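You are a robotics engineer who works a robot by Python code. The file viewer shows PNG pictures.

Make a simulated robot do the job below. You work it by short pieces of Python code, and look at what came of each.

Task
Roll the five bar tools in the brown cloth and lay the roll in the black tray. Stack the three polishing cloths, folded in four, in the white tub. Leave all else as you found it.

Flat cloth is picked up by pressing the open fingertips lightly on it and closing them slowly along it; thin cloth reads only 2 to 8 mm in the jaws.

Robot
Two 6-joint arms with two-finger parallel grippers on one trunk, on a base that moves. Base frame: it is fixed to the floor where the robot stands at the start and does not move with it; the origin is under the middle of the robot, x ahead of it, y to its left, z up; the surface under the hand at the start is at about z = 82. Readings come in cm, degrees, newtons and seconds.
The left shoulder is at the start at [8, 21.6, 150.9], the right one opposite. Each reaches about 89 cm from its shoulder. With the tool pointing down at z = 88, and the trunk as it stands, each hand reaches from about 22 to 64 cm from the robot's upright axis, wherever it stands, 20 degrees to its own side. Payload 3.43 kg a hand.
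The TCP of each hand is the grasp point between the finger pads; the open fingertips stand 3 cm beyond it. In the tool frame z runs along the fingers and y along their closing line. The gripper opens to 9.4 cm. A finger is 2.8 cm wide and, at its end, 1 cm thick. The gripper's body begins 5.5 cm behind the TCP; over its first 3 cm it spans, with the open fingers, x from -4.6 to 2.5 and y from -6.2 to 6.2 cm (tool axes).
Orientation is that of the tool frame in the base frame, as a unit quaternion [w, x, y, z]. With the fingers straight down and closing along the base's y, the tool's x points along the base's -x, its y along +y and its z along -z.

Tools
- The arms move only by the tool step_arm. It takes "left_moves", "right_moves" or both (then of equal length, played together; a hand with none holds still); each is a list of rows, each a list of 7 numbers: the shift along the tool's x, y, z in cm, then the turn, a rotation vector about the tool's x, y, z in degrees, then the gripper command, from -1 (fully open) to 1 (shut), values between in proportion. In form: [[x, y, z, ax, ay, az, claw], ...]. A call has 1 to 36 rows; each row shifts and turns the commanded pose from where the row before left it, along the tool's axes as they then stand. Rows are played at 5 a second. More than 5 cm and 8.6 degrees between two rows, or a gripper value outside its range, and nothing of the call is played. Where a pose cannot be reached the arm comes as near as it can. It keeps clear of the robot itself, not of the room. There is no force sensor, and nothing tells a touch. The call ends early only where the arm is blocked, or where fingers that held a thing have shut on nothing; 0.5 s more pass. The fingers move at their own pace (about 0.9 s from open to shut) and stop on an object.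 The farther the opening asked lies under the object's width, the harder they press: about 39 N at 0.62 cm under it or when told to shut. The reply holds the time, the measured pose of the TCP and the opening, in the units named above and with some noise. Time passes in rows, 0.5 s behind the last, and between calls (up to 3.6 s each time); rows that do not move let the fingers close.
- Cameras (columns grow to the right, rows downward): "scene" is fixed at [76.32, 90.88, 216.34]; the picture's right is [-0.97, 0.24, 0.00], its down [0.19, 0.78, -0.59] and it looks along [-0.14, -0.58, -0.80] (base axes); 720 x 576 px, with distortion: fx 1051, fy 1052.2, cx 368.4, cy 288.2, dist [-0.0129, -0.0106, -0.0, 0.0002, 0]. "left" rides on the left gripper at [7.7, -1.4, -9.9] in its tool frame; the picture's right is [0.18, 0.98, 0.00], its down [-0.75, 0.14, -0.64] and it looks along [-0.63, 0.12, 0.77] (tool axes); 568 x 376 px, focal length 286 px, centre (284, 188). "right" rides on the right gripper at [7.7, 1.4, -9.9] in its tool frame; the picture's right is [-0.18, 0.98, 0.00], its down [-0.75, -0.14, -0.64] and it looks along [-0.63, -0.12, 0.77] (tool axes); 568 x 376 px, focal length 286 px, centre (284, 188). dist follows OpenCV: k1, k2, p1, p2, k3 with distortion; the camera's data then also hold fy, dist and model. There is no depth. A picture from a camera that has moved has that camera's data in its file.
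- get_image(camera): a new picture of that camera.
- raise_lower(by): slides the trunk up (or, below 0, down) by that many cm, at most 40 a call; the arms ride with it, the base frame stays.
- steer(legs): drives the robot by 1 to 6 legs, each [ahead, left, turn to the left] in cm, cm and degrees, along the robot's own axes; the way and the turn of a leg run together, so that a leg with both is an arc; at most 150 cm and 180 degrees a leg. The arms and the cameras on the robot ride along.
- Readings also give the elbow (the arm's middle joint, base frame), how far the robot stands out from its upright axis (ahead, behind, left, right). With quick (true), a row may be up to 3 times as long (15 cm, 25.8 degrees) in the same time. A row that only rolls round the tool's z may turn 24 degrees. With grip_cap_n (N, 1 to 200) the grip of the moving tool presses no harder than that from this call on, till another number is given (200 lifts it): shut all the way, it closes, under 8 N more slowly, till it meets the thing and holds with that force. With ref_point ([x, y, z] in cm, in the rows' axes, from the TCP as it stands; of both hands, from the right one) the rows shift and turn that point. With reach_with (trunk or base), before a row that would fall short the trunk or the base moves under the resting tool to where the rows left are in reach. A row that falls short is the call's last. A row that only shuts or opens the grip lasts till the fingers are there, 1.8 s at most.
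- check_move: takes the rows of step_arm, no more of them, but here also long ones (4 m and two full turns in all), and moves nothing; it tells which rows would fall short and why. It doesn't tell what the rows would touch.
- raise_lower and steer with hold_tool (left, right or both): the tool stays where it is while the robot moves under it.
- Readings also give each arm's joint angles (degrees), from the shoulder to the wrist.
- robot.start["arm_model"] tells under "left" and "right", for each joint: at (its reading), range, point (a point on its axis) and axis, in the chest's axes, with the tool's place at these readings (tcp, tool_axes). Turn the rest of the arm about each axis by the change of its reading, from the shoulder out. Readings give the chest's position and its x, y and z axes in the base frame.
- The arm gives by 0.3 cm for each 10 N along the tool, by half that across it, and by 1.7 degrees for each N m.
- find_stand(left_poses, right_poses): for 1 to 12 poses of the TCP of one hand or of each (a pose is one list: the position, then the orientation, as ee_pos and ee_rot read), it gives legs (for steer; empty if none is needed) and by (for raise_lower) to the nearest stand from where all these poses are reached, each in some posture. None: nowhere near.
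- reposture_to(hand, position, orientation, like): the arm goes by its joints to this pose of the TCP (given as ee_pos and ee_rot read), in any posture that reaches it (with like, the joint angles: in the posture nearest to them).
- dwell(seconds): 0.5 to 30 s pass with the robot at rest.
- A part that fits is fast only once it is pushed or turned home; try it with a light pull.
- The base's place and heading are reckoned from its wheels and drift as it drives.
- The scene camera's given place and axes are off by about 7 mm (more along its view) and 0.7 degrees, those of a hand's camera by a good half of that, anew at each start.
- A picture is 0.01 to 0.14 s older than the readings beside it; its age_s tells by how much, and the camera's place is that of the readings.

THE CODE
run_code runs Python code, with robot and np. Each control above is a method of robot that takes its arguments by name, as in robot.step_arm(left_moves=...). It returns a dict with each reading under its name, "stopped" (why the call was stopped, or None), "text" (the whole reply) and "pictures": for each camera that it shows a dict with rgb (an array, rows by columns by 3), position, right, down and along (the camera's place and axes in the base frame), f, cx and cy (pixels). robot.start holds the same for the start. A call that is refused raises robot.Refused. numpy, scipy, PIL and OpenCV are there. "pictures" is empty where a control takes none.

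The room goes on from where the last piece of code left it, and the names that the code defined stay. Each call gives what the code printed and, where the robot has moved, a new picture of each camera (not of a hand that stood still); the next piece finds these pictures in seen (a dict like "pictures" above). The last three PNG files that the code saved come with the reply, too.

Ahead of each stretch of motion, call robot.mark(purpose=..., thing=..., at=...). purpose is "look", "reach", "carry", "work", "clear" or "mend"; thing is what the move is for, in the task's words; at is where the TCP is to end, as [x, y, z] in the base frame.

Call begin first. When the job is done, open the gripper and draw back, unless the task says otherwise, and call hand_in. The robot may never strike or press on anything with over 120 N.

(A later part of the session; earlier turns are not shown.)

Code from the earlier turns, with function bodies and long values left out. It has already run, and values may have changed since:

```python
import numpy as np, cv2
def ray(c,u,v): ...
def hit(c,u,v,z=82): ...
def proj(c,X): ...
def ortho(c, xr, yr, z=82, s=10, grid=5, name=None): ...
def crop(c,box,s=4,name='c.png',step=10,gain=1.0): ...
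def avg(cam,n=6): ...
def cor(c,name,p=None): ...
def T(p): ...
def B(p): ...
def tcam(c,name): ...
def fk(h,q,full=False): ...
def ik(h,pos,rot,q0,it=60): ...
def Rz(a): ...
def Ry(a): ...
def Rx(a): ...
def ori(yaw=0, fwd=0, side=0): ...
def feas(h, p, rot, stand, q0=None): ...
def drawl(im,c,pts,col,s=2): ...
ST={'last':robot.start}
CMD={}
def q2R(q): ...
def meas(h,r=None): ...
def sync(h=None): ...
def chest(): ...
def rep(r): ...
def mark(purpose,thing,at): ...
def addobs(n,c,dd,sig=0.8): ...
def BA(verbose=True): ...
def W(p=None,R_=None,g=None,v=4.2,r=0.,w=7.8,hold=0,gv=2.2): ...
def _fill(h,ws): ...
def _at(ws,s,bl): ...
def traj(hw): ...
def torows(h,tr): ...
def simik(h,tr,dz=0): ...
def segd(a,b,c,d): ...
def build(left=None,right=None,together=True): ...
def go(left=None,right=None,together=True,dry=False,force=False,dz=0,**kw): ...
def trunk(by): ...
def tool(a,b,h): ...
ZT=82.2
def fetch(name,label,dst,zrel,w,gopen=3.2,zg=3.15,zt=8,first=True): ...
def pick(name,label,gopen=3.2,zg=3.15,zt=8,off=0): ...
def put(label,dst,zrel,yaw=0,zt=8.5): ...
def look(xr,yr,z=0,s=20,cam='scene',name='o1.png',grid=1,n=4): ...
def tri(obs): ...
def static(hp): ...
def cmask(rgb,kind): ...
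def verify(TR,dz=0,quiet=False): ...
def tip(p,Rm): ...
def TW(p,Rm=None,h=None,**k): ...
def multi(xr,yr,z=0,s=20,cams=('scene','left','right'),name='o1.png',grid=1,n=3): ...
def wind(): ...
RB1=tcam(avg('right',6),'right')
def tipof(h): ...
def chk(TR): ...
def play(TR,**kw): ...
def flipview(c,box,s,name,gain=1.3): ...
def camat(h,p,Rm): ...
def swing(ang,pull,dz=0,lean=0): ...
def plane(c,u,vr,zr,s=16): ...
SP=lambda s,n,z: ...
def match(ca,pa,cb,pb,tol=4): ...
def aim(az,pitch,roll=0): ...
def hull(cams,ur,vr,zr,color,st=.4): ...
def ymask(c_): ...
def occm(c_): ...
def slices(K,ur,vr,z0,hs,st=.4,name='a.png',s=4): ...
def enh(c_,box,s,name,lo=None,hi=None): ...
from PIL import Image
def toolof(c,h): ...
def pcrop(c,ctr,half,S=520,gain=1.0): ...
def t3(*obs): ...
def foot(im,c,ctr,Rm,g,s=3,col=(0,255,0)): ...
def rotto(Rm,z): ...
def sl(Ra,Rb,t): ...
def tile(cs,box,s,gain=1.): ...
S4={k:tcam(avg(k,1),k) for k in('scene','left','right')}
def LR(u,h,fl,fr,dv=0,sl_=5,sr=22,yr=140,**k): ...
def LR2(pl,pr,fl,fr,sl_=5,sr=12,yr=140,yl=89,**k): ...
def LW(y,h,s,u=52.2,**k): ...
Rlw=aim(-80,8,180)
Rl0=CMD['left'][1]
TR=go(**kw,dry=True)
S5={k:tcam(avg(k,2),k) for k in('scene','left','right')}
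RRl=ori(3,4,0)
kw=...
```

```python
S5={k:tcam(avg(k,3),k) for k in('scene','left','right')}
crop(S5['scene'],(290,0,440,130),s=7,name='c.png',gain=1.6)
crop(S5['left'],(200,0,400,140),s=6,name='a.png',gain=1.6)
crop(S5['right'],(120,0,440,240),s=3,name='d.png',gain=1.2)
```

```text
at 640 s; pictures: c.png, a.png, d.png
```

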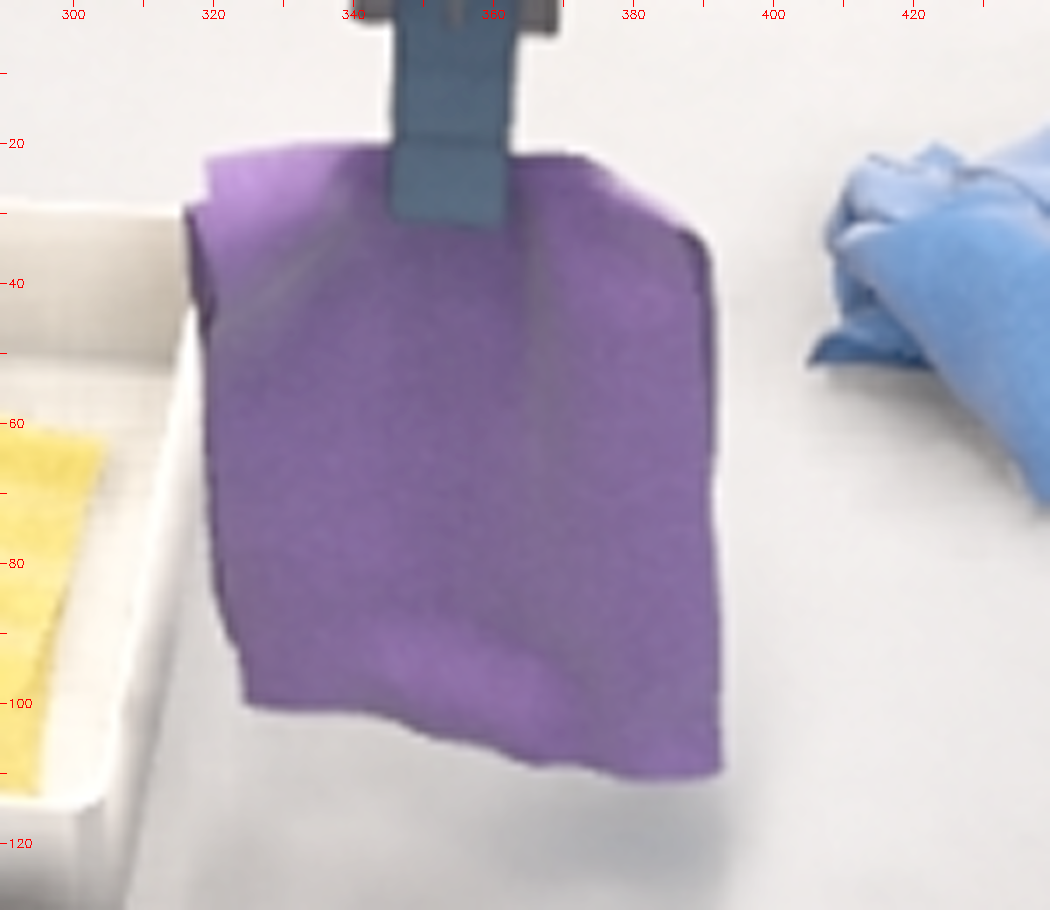

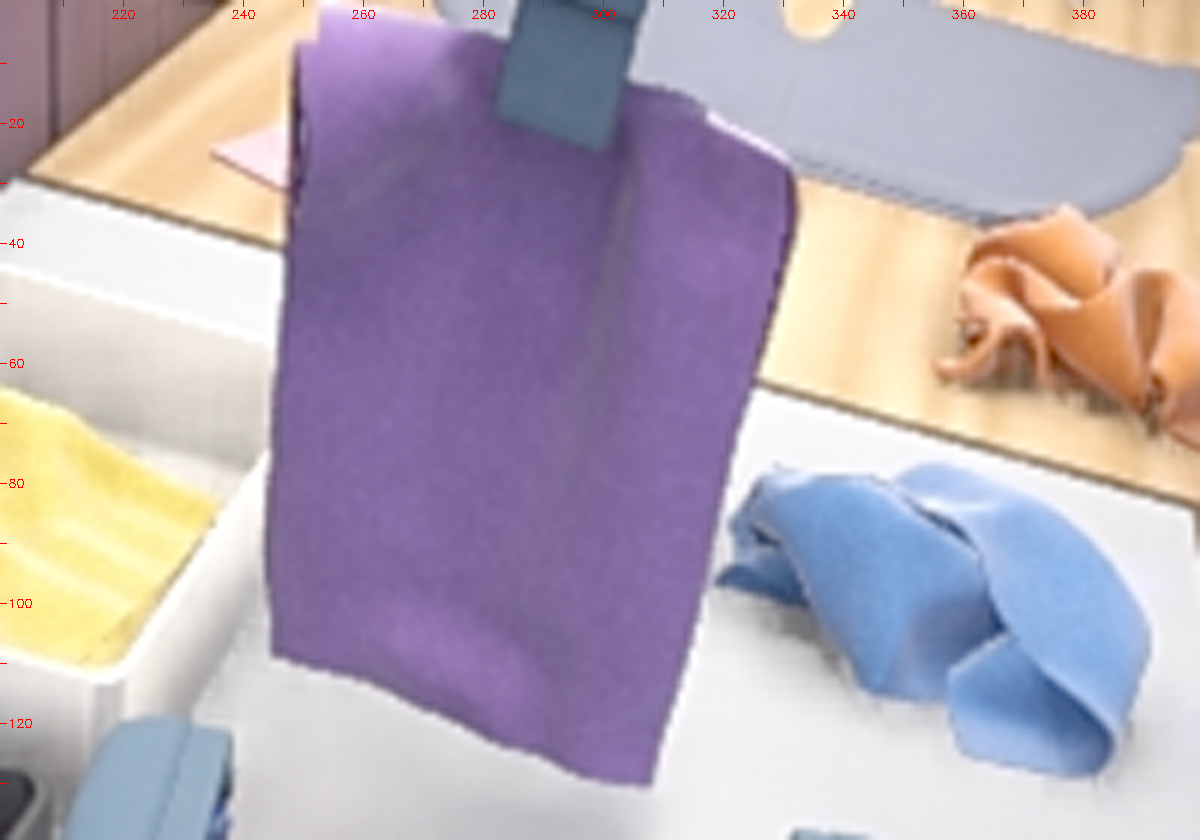

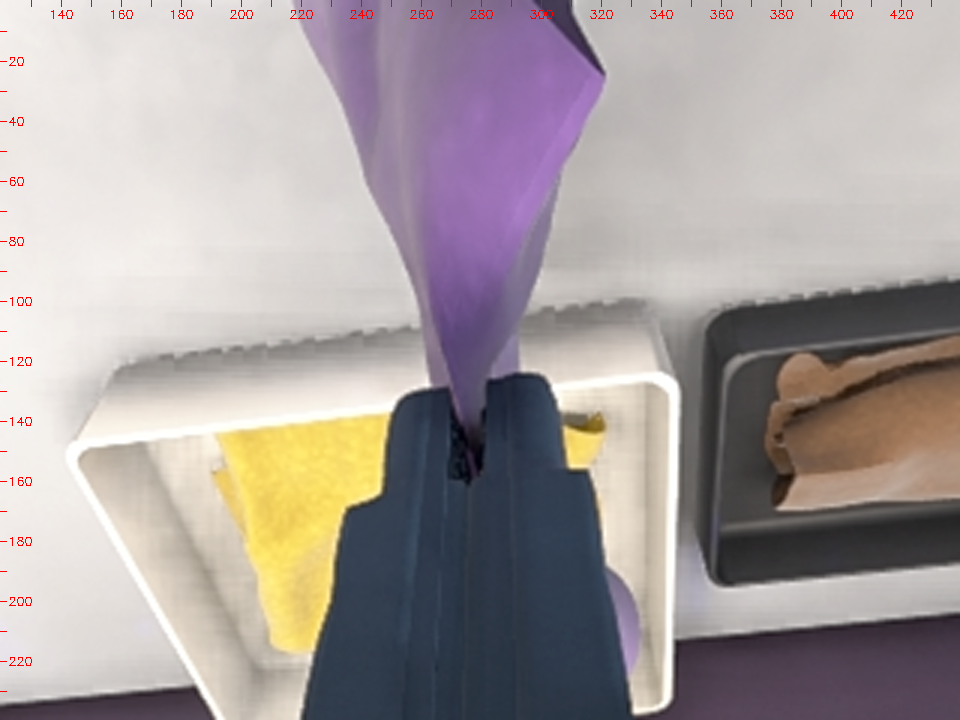

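```python
t3((S5['scene'],(324.5,100.5)),(S5['left'],(245,108.5)))
t3((S5['scene'],(392.5,109.5)),(S5['left'],(308,130)))
t3((S5['scene'],(319,22.5)),(S5['left'],(253,1)))
t3((S5['scene'],(390,34)),(S5['left'],(331.5,28)))
RRk=ori(0,4,17)
kw=dict(right=[TW((64,-36,ZT+24.5),ori(1,7,8),v=2.4,r=4),TW((76.5,-47.5,ZT+25),RRk,v=2.4)])
TR=go(**kw,dry=True); chk(TR)
```

```text
[ 64.46 -28.27   4.88] [[0.2, -0.1], [-0.2, 0.0]]
[ 52.13 -26.76   5.05] [[-0.2, -0.1], [0.2, 0.2]]
[ 64.56 -27.99  22.41] [[-0.4, 0.1], [0.5, 0.0]]
[ 52.79 -26.42  22.15] [[-1.8, -0.4], [1.9, 1.0]]
right rows 13 ik miss 0.01cm 0.0deg @11 max dq 12 j6 min -114 j4 min 34 elbow zmin 116 body low 29.6 qend [28, 56, 0, 34, 17, -94, -27]
arm-arm clearance 28.8 @0
every row is in reach
at 640 s; pictures: scene
```

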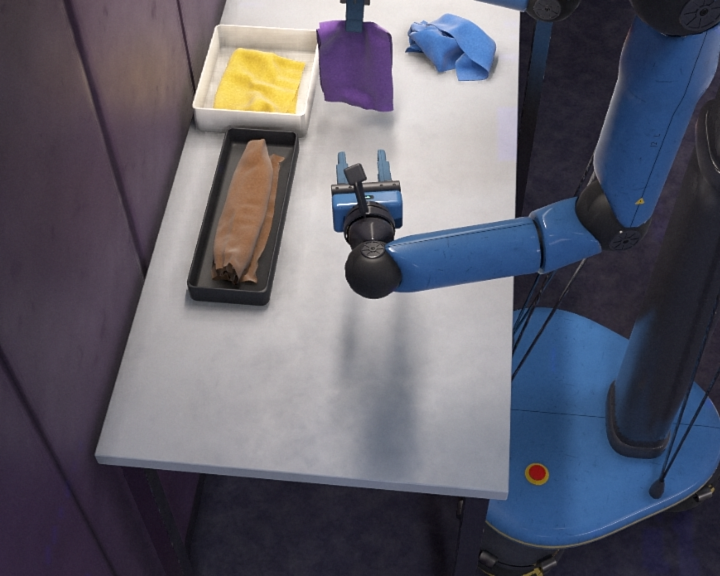

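```python
kw=dict(right=[TW((63,-35,ZT+25),ori(1,9,8),v=2.2,r=3),TW((77,-47.5,ZT+25),RRk,v=2.2)])
mark('carry','purple polishing cloth',tip((77.5,-28,ZT+3),ori(0,3,-15)))
r=go(**kw)
```

```text
t=643.2 stopped=None chest=150.8
 left [ 53.42   7.98 107.78] z[ 0.17 -0.98 -0.14] gap 4.60 err [-0.06  0.05  0.16] 0.3deg q[17, -5, 0, 95, 82, -97, 89]
 right [ 76.67 -48.4  110.04] z[ 0.07  0.29 -0.95] gap 0.34 err [-0.12 -0.03 -0.02] 0.2deg q[27, 57, 0, 32, 17, -93, -27]
at 643 s; pictures: scene, right
```

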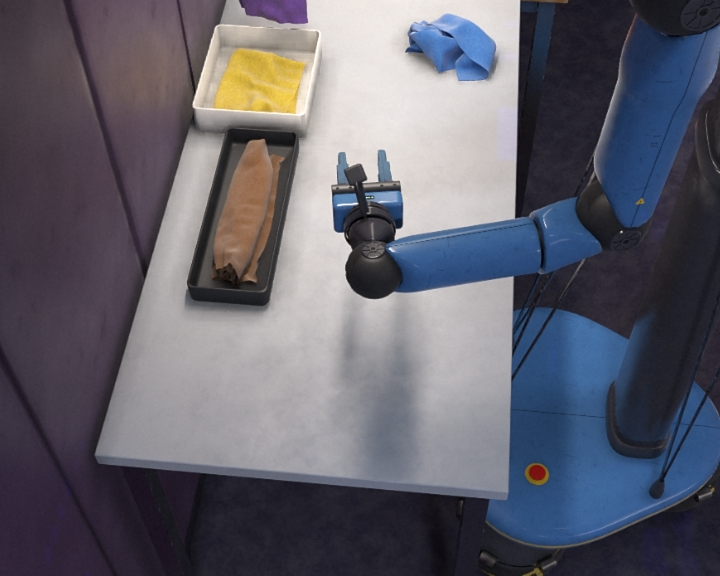

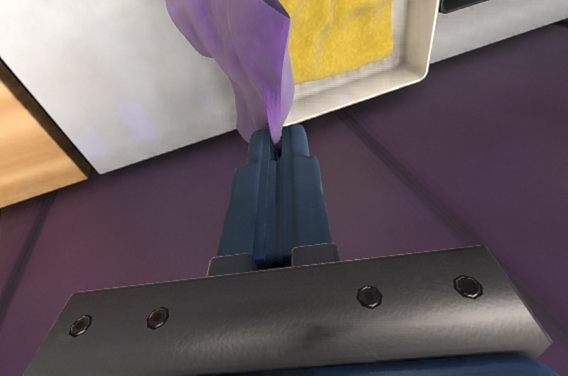

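```python
S6={k:tcam(avg(k,3),k) for k in('scene','left','right')}
crop(S6['right'],(140,0,340,170),s=5,name='d.png',gain=1.25)
crop(S6['left'],(140,0,300,120),s=6,name='a.png',gain=1.3)
crop(S6['scene'],(200,0,340,60),s=7,name='c.png',gain=1.3)
```

```text
at 646 s; pictures: d.png, a.png, c.png
```

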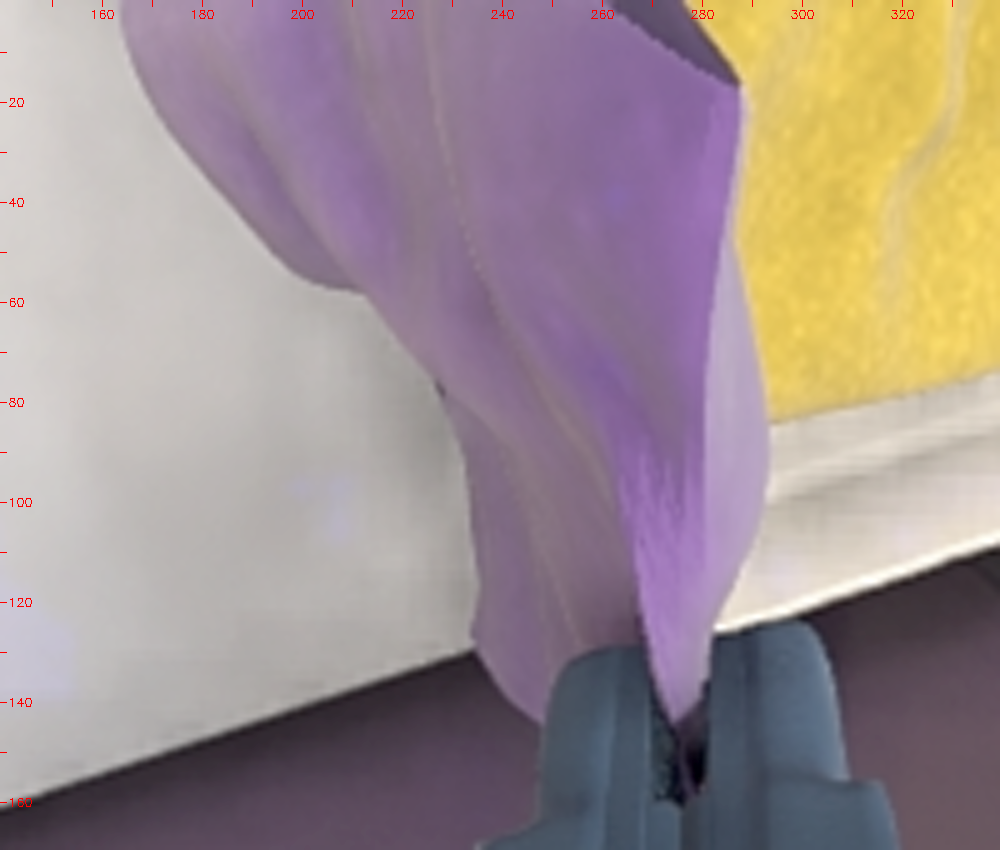

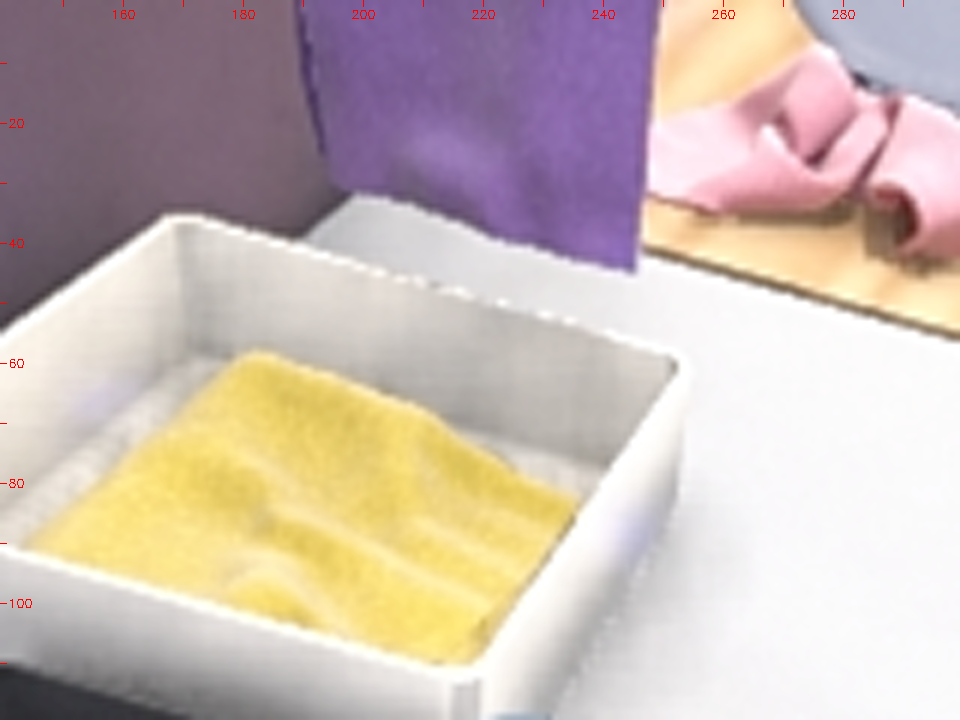

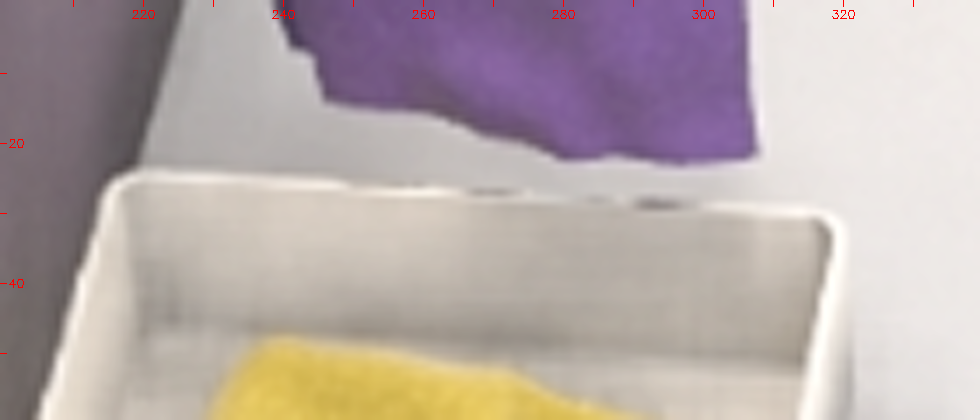

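```python
t3((S6['scene'],(308,21.5)),(S6['left'],(245.5,44.5)))
t3((S6['scene'],(246,13.5)),(S6['left'],(194,31)))
t3((S6['scene'],(317,29.5)),(S6['left'],(253,59.5)))
def RW(y,h,s,u=77.8,yaw=2,f=2,**k): return TW((u,y,ZT+h),ori(yaw,f,s),**k)
path=[RW(-49,21.5,8,v=1.6,r=1),RW(-45,18.5,0,v=1.6,r=2.5),RW(-38,14,-8,v=1.8,r=3),RW(-32,9.5,-13,v=1.6)]
TR=go(right=path,dry=True,dz=-12)
TR=go(right=path+[RW(-27.5,3.3,-15)],dry=True,dz=-12)
```

```text
[ 69.46 -44.35   9.4 ] [[-0.3, 0.1], [0.3, -0.0]]
[ 81.89 -47.11   8.2 ] [[-0.9, 0.6], [0.9, -0.3]]
[ 68.3  -47.25   5.33] [[0.2, -0.0], [-0.1, 0.0]]
right rows 17 ik miss 0.01cm 0.0deg @16 max dq 4 j6 min -110 j4 min 46 elbow zmin 114 body low 16.3 qend [2, 41, 0, 57, -13, -95, -6]
arm-arm clearance 25.1 @16
right rows 20 ik miss 0.01cm 0.0deg @16 max dq 7 j6 min -110 j4 min 42 elbow zmin 114 body low 9.8 qend [-3, 43, 0, 42, -15, -84, 2]
arm-arm clearance 21.9 @19
at 646 s; pictures: none, as the robot has not moved
```

```python
mark('carry','purple polishing cloth',tip((78.6,-28,ZT+3),ori(4,2,-10)))
r=robot.raise_lower(by=-12,hold_tool='both'); ST['last']=r; sync(); rep(r)
def RW(y,h,s,u=78.6,yaw=5,f=2,**k): return TW((u,y,ZT+h),ori(yaw,f,s),**k)
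path=[RW(-49.5,21.8,4,u=78.0,v=1.4,r=1.2),RW(-45,18.5,-3,u=78.3,v=1.5,r=2.5),RW(-38,14,-10,v=1.6,r=3),RW(-31,9.5,-14,yaw=4,v=1.6,r=2),RW(-28,6.3,-13,yaw=3,v=1.3)]
TR=go(right=path,dry=True); chk(TR)
r=go(right=path)
Cc=multi((64,90),(-48,-19),z=2.0,s=22,cams=('scene','right'),grid=2)
crop(Cc['scene'],(190,10,340,150),s=7,name='c.png')
```

```text
t=648.1 stopped=None chest=138.8
 left [ 53.41   7.91 107.89] z[ 0.17 -0.97 -0.14] gap 4.60 err [0. 0. 0.] 0.0deg q[17, -3, 0, 115, 85, -99, 111]
 right [ 76.68 -48.37 109.99] z[ 0.07  0.29 -0.95] gap 0.34 err [0. 0. 0.] 0.0deg q[27, 58, 0, 50, 18, -112, -21]
right rows 22 ik miss 0.02cm 0.0deg @18 max dq 5 j6 min -111 j4 min 47 elbow zmin 115 body low 13.1 qend [-2, 43, 0, 47, -13, -89, -1]
arm-arm clearance 22.9 @21
every row is in reach
t=653.7 stopped=None chest=138.8
 left [ 53.44   7.92 107.8 ] z[ 0.17 -0.97 -0.14] gap 4.60 err [ 0.03  0.01 -0.09] 0.0deg q[17, -3, 0, 115, 85, -99, 111]
 right [ 78.5  -27.36  91.47] z[ 0.03 -0.22 -0.97] gap 0.34 err [ 0.   -0.04  0.05] 0.1deg q[-2, 43, 0, 47, -13, -89, -1]
at 654 s; pictures: scene, right, o1.png, c.png
```

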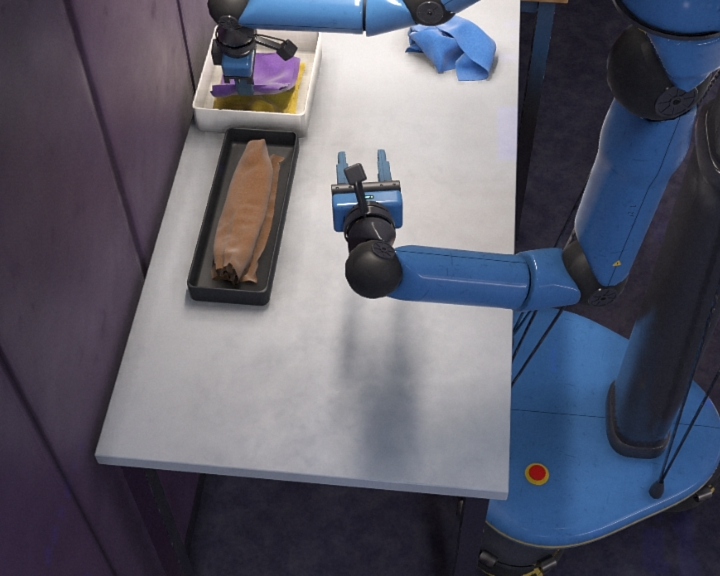

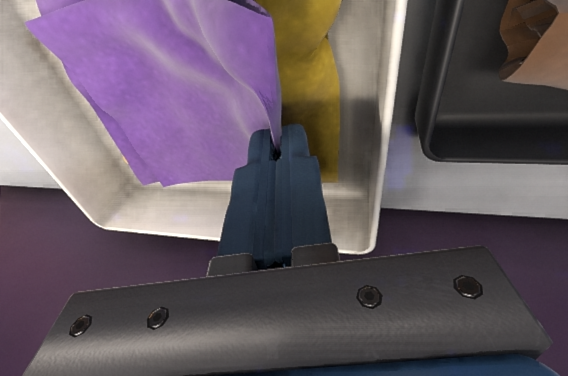

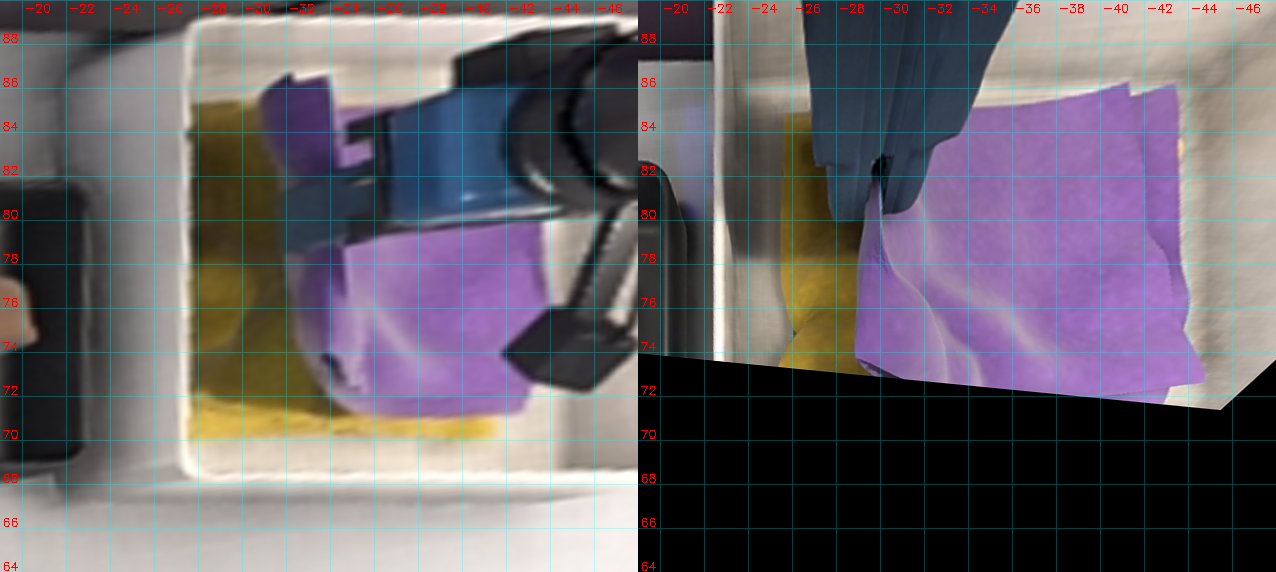

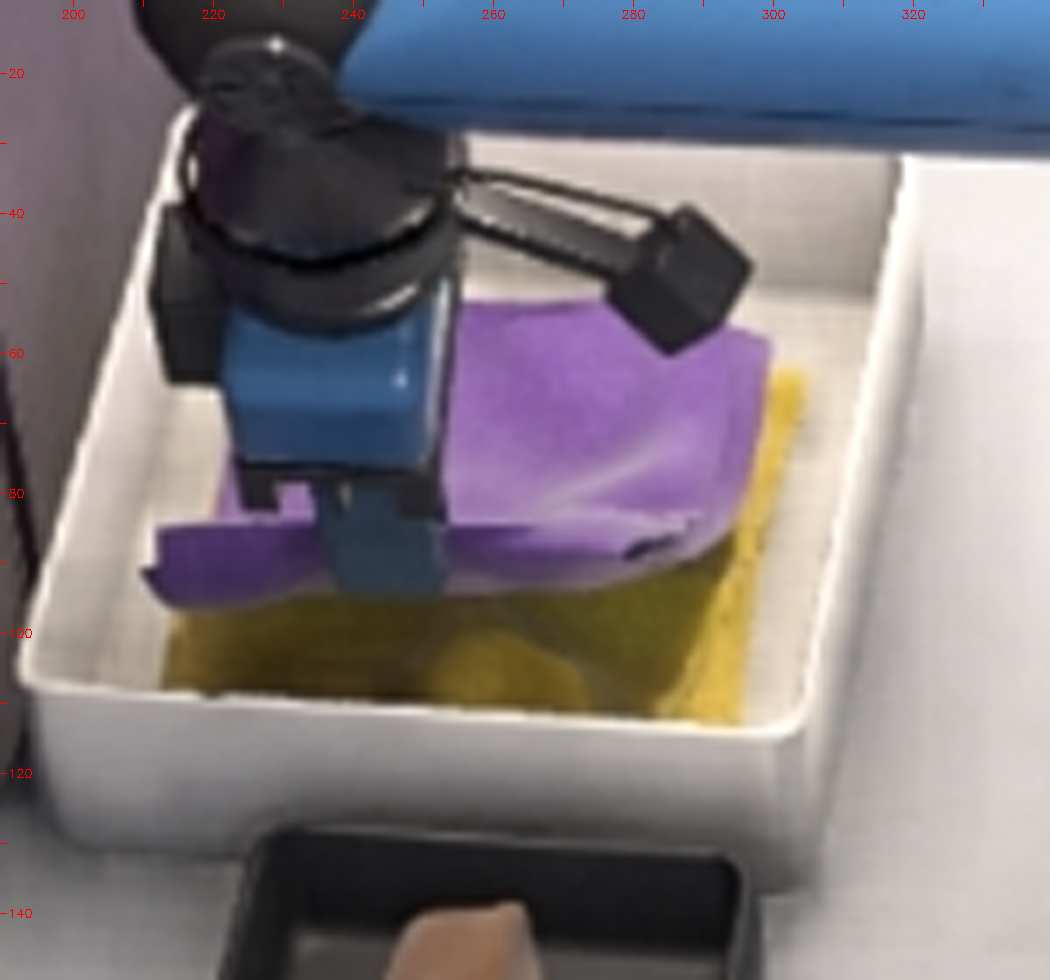

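```python
r=go(right=[RW(-27.4,2.6,-9,yaw=2,v=1.0),RW(-27.3,2.6,-9,yaw=2,g=2.0,gv=1.1,hold=1)])
mark('clear','purple polishing cloth',tip((73,-35,ZT+14),ori(0,5,0)))
r=go(right=[RW(-27.2,8.5,-7,yaw=2,v=1.8,r=2),TW((73,-35,ZT+14),ori(0,6,0),g=4.5,v=3)])
Cc=multi((64,90),(-48,-19),z=2.2,s=22,cams=('scene','right'),grid=2)
crop(Cc['scene'],(190,10,340,150),s=7,name='c.png')
crop(Cc['right'],(120,0,460,260),s=3,name='d.png')
```

```text
t=655.8 stopped=None chest=138.8
 left [ 53.44   7.91 107.8 ] z[ 0.17 -0.98 -0.14] gap 4.60 err [ 0.03  0.   -0.09] 0.1deg q[17, -3, 0, 115, 85, -99, 111]
 right [ 78.5  -26.88  87.82] z[ 0.03 -0.16 -0.99] gap 2.05 err [ 0.   -0.05  0.06] 0.1deg q[-1, 45, 0, 38, -9, -81, 0]
t=658.0 stopped=None chest=138.8
 left [ 53.44   7.93 107.8 ] z[ 0.17 -0.98 -0.14] gap 4.60 err [ 0.03  0.02 -0.09] 0.2deg q[17, -3, 0, 115, 85, -99, 111]
 right [ 72.64 -35.04  99.23] z[ 0.11 -0.   -0.99] gap 4.50 err [-0.05 -0.04  0.05] 0.1deg q[11, 32, 0, 82, 1, -108, -11]
at 658 s; pictures: scene, right, o1.png, c.png, d.png
```

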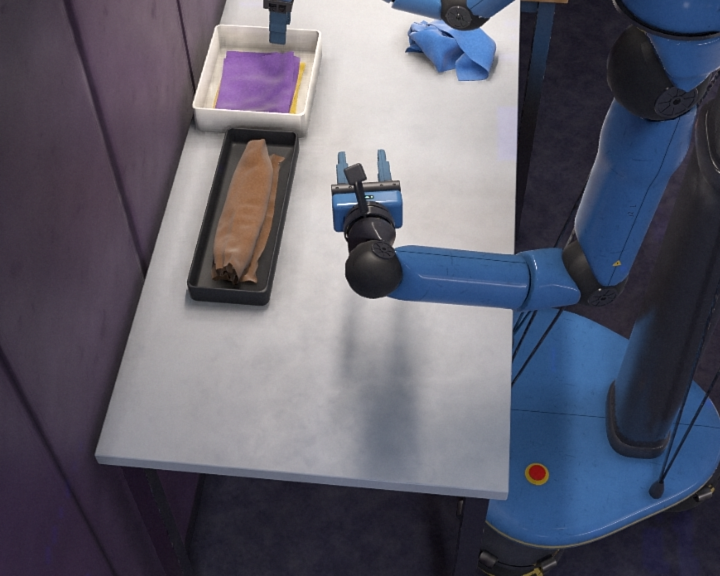

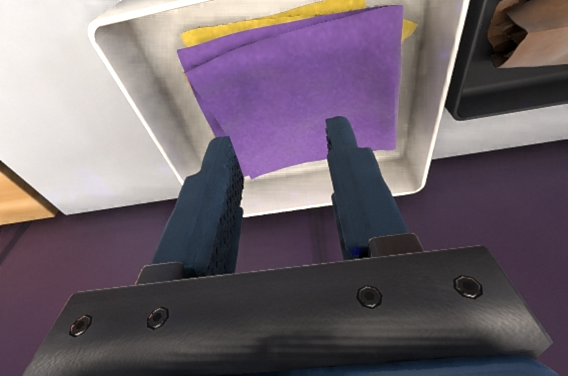

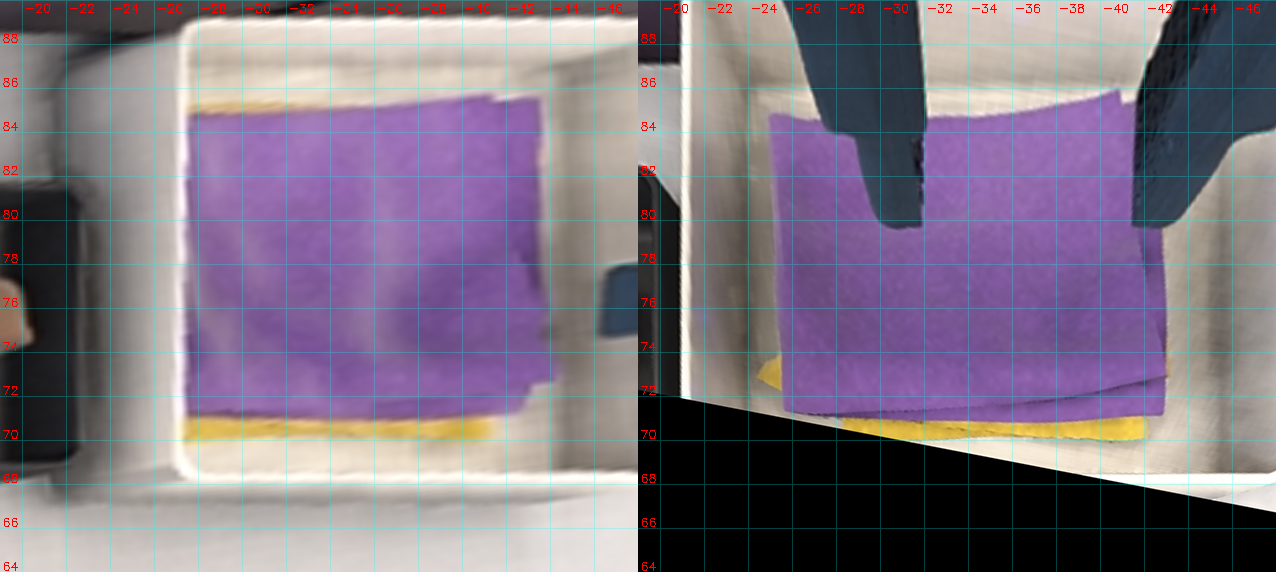

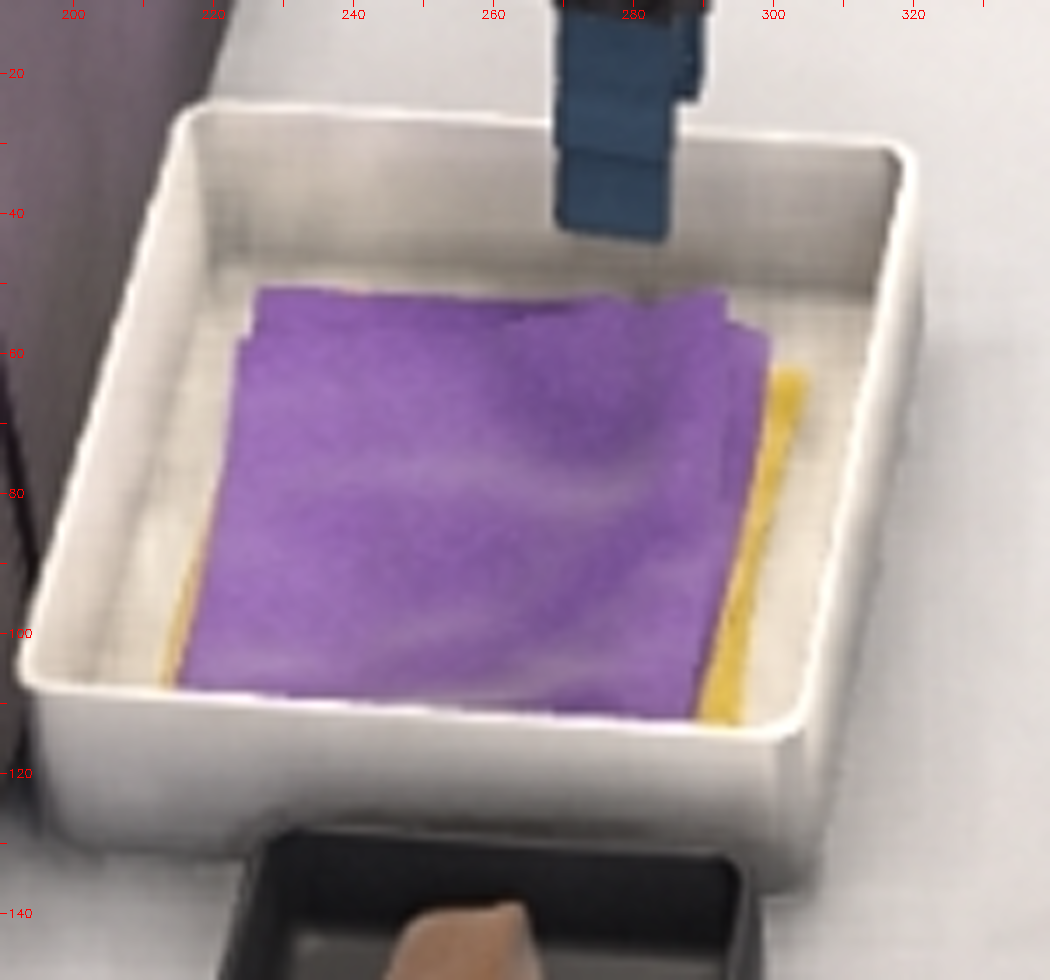

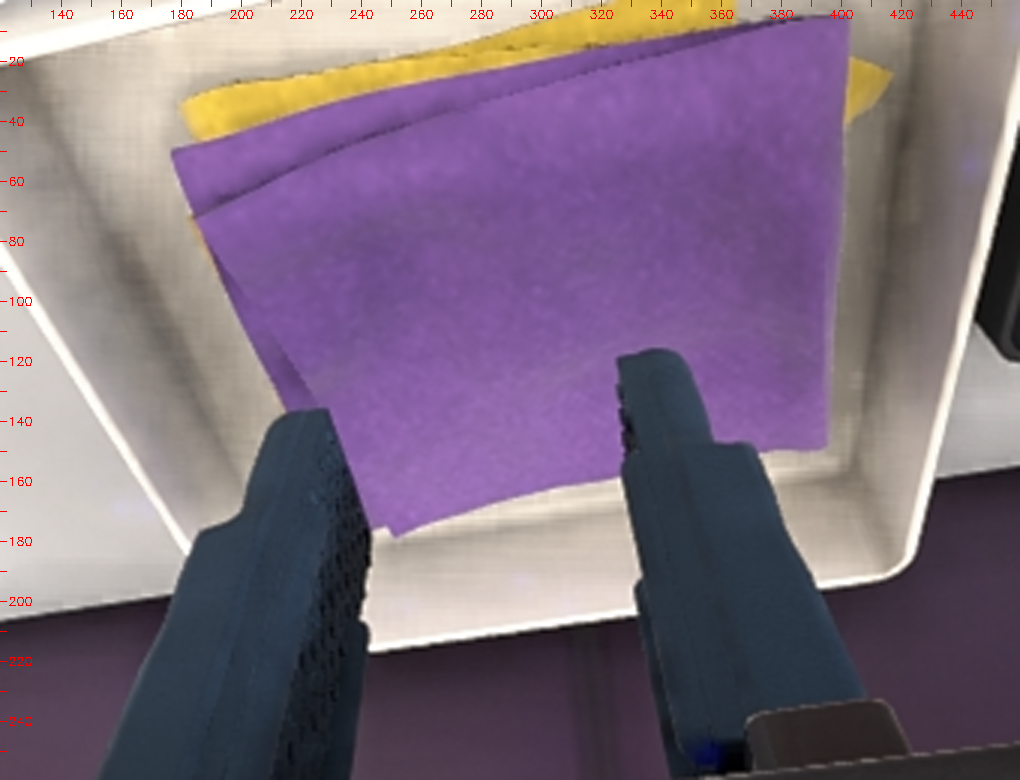

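```python
sb=S4['scene'] if False else S5['scene']
crop(sb,(395,5,505,90),s=9,name='c.png',gain=1.0)
ims=[ortho(c,(30,56),(-64,-36),z=ZT+.3,s=24,grid=2) for c in(RB1,sb)]
Image.fromarray(np.concatenate(ims,1)).save('o1.png')
crop(RB1,(0,0,240,220),s=4,name='d.png')
```

```text
at 658 s; pictures: c.png, o1.png, d.png
```

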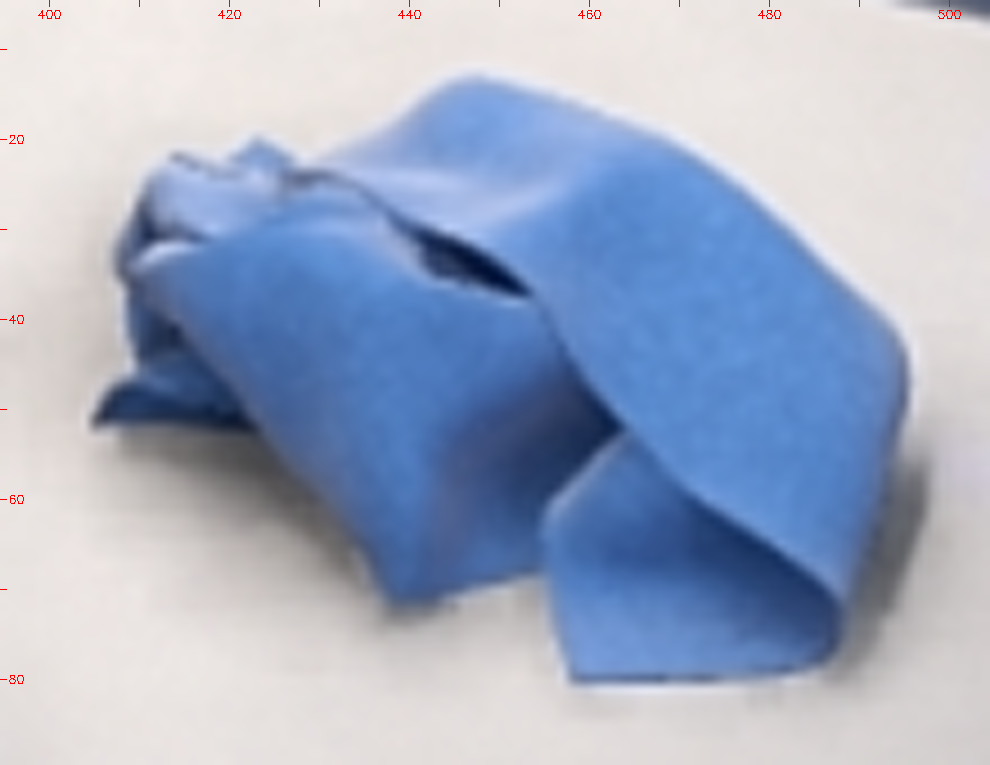

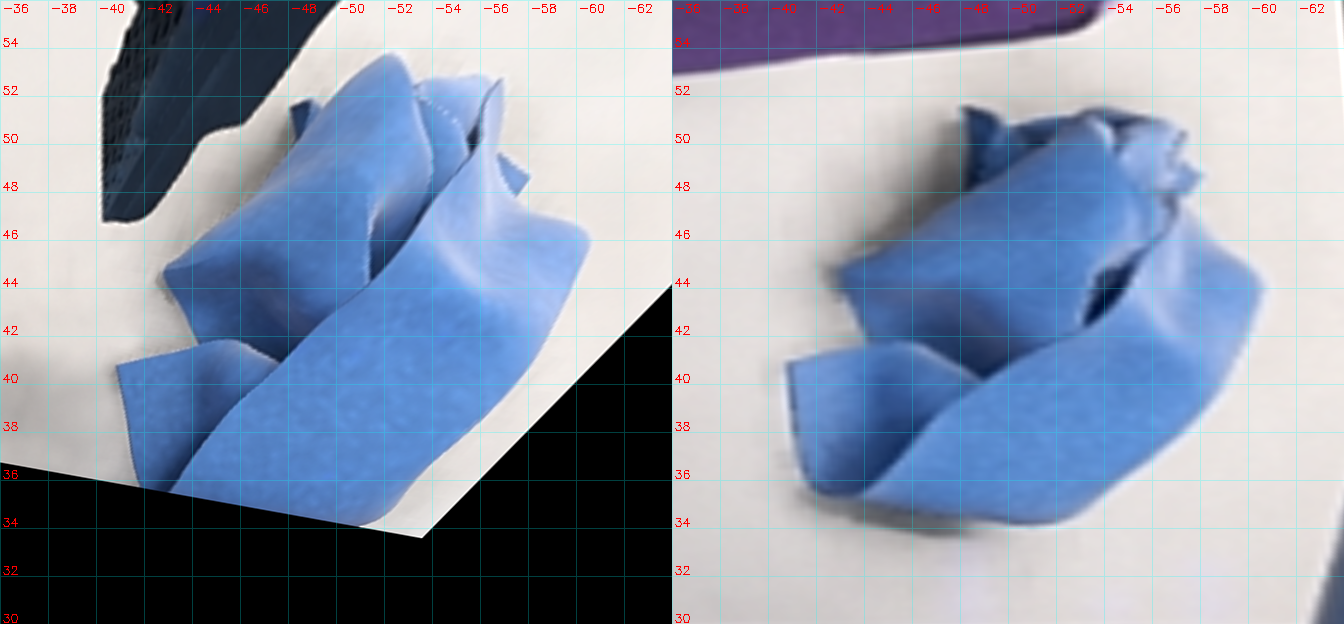

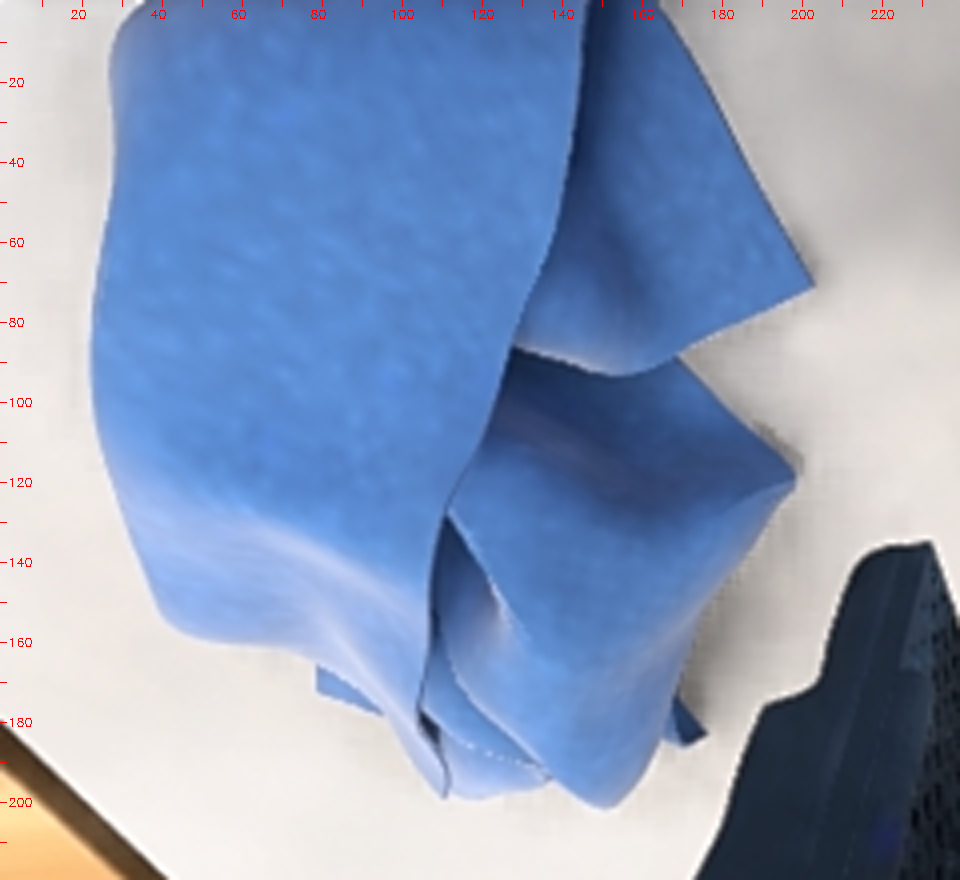

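```python
RBp=ori(-5,0,0)
kw=dict(right=[TW((55,-40,ZT+12),ori(-3,3,0),v=3.5,r=6),TW((40.1,-43.2,ZT+5.5),RBp,g=3.6,v=3)])
TR=go(**kw,dry=True); chk(TR)
```

```text
right rows 12 ik miss 0.74cm 3.0deg @5 max dq 7 j6 min -115 j4 min 85 elbow zmin 102 body low 14.0 qend [40, -9, 0, 122, 0, -113, -36]
arm-arm clearance 29.5 @0
right hand would fall short: row 4, 5, 6 (row 4: joint 5 at its end (1 is at the shoulder); short by 3.2 cm and 1.0 degrees; another posture of the arm reaches the last pose; with reach_with the robot looks for a place from which the rows are in reach)
at 658 s; pictures: scene
```

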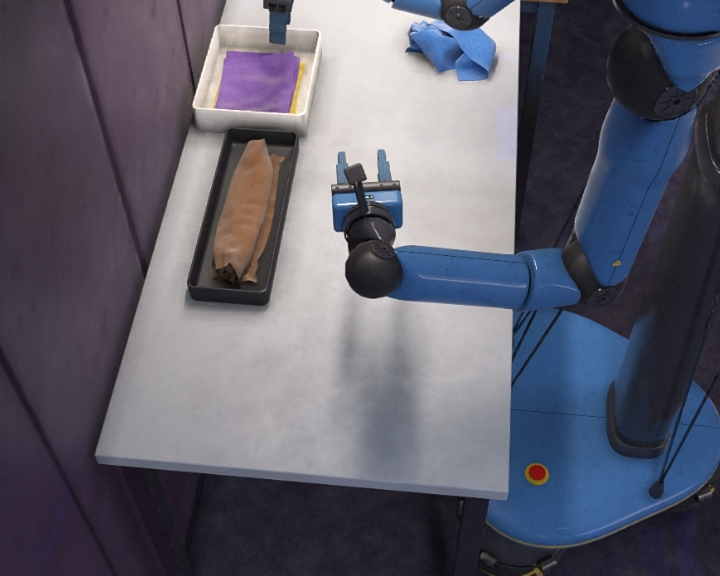

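```python
kw=dict(right=[TW((58,-39,ZT+11),ori(-3,11,0),v=3.5,r=6),TW((40.1,-43.2,ZT+5.0),RBp,g=3.6,v=3)])
mark('reach','blue polishing cloth',tip((40.1,-43.2,ZT),RBp))
r=go(**kw)
Cb=multi((32,50),(-54,-36),z=.2,s=32,cams=('scene','right'),grid=1)
c=Cb['right']; im=cv2.resize(np.clip(c['rgb']*1.15,0,255).astype(np.uint8),None,fx=3,fy=3,interpolation=cv2.INTER_CUBIC)
foot(im,c,(40.1,-43.2,ZT+.1),RBp,3.6); Image.fromarray(im[0:750,200:1300]).save('d.png')
```

```text
t=660.9 stopped=None chest=138.8
 left [ 53.43   7.92 107.81] z[ 0.17 -0.98 -0.14] gap 4.60 err [ 0.02  0.01 -0.08] 0.1deg q[17, -3, 0, 115, 85, -99, 111]
 right [ 40.04 -43.22  90.36] z[-0. -0. -1.] gap 3.69 err [-0.06 -0.02  0.16] 0.2deg q[40, -10, 0, 121, 0, -112, -36]
at 661 s; pictures: scene, right, o1.png, d.png
```

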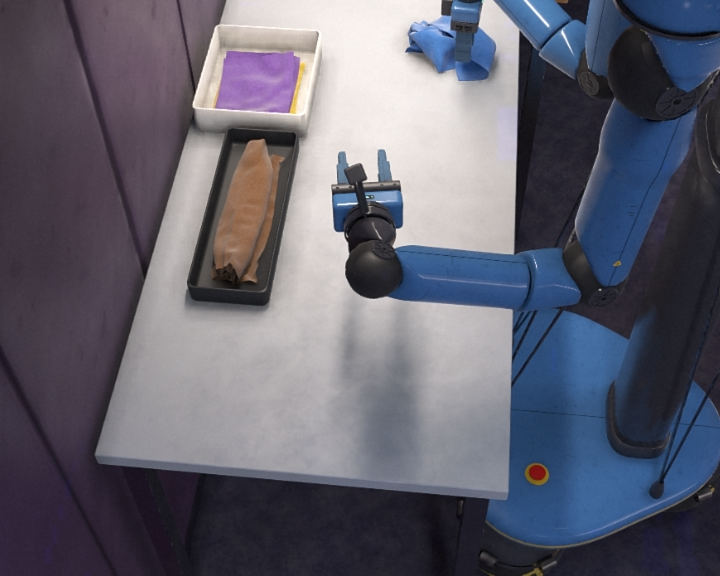

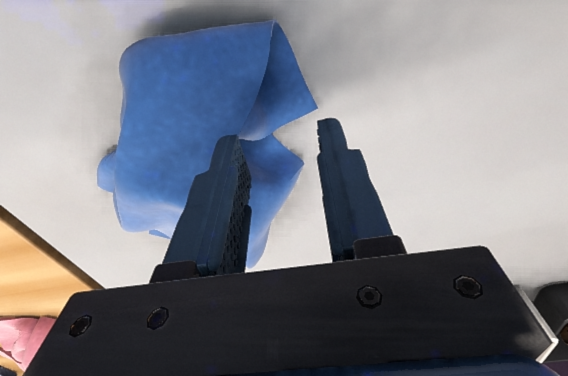

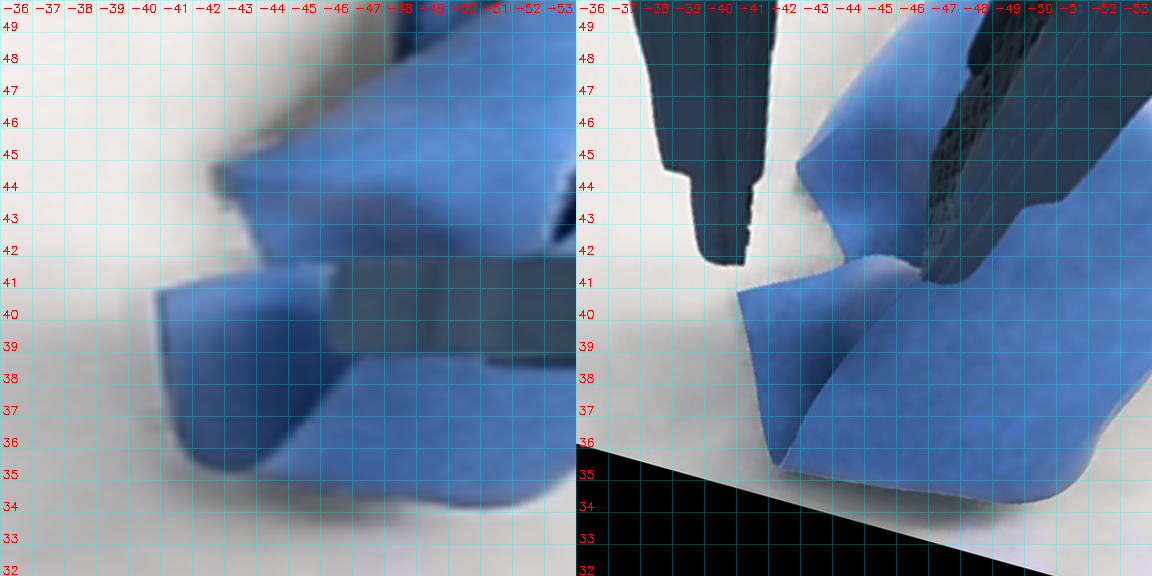

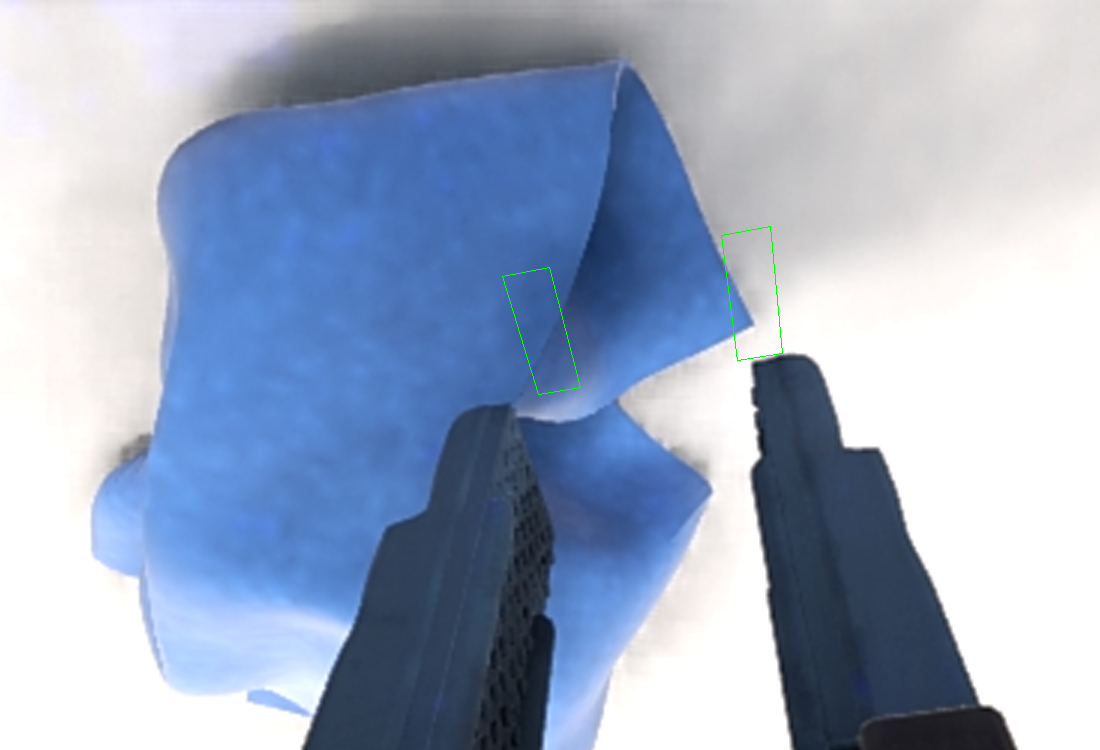

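```python
RBp=ori(-40,0,0); D_=np.array([-.643,-.766,0]); c0_=np.array([39.2,-43.4,ZT])
mark('reach','blue polishing cloth',tip(c0_+1.6*D_,RBp))
r=go(right=[TW(c0_-1.4*D_+[0,0,2.8],RBp,g=3.4,v=1.5,r=.8),TW(c0_-1.4*D_+[0,0,.6],RBp,v=1.0,r=.4),TW(c0_+[0,0,.5],RBp,v=.8,r=.2),TW(c0_+[0,0,-.33],RBp,v=.5,hold=1)])
c=tcam(avg('right',3),'right'); crop(c,(140,0,420,260),s=3,name='d.png',gain=1.3)
```

```text
t=663.5 stopped=None chest=138.8
 left [ 53.39   7.99 107.8 ] z[ 0.17 -0.98 -0.14] gap 4.60 err [-0.02  0.08 -0.09] 0.2deg q[17, -3, 0, 115, 85, -99, 110]
 right [ 39.13 -43.36  85.21] z[-0.  0. -1.] gap 3.38 err [-0.07  0.04  0.34] 0.2deg q[42, -12, 0, 114, 0, -102, -2]
at 664 s; pictures: scene, right, d.png
```

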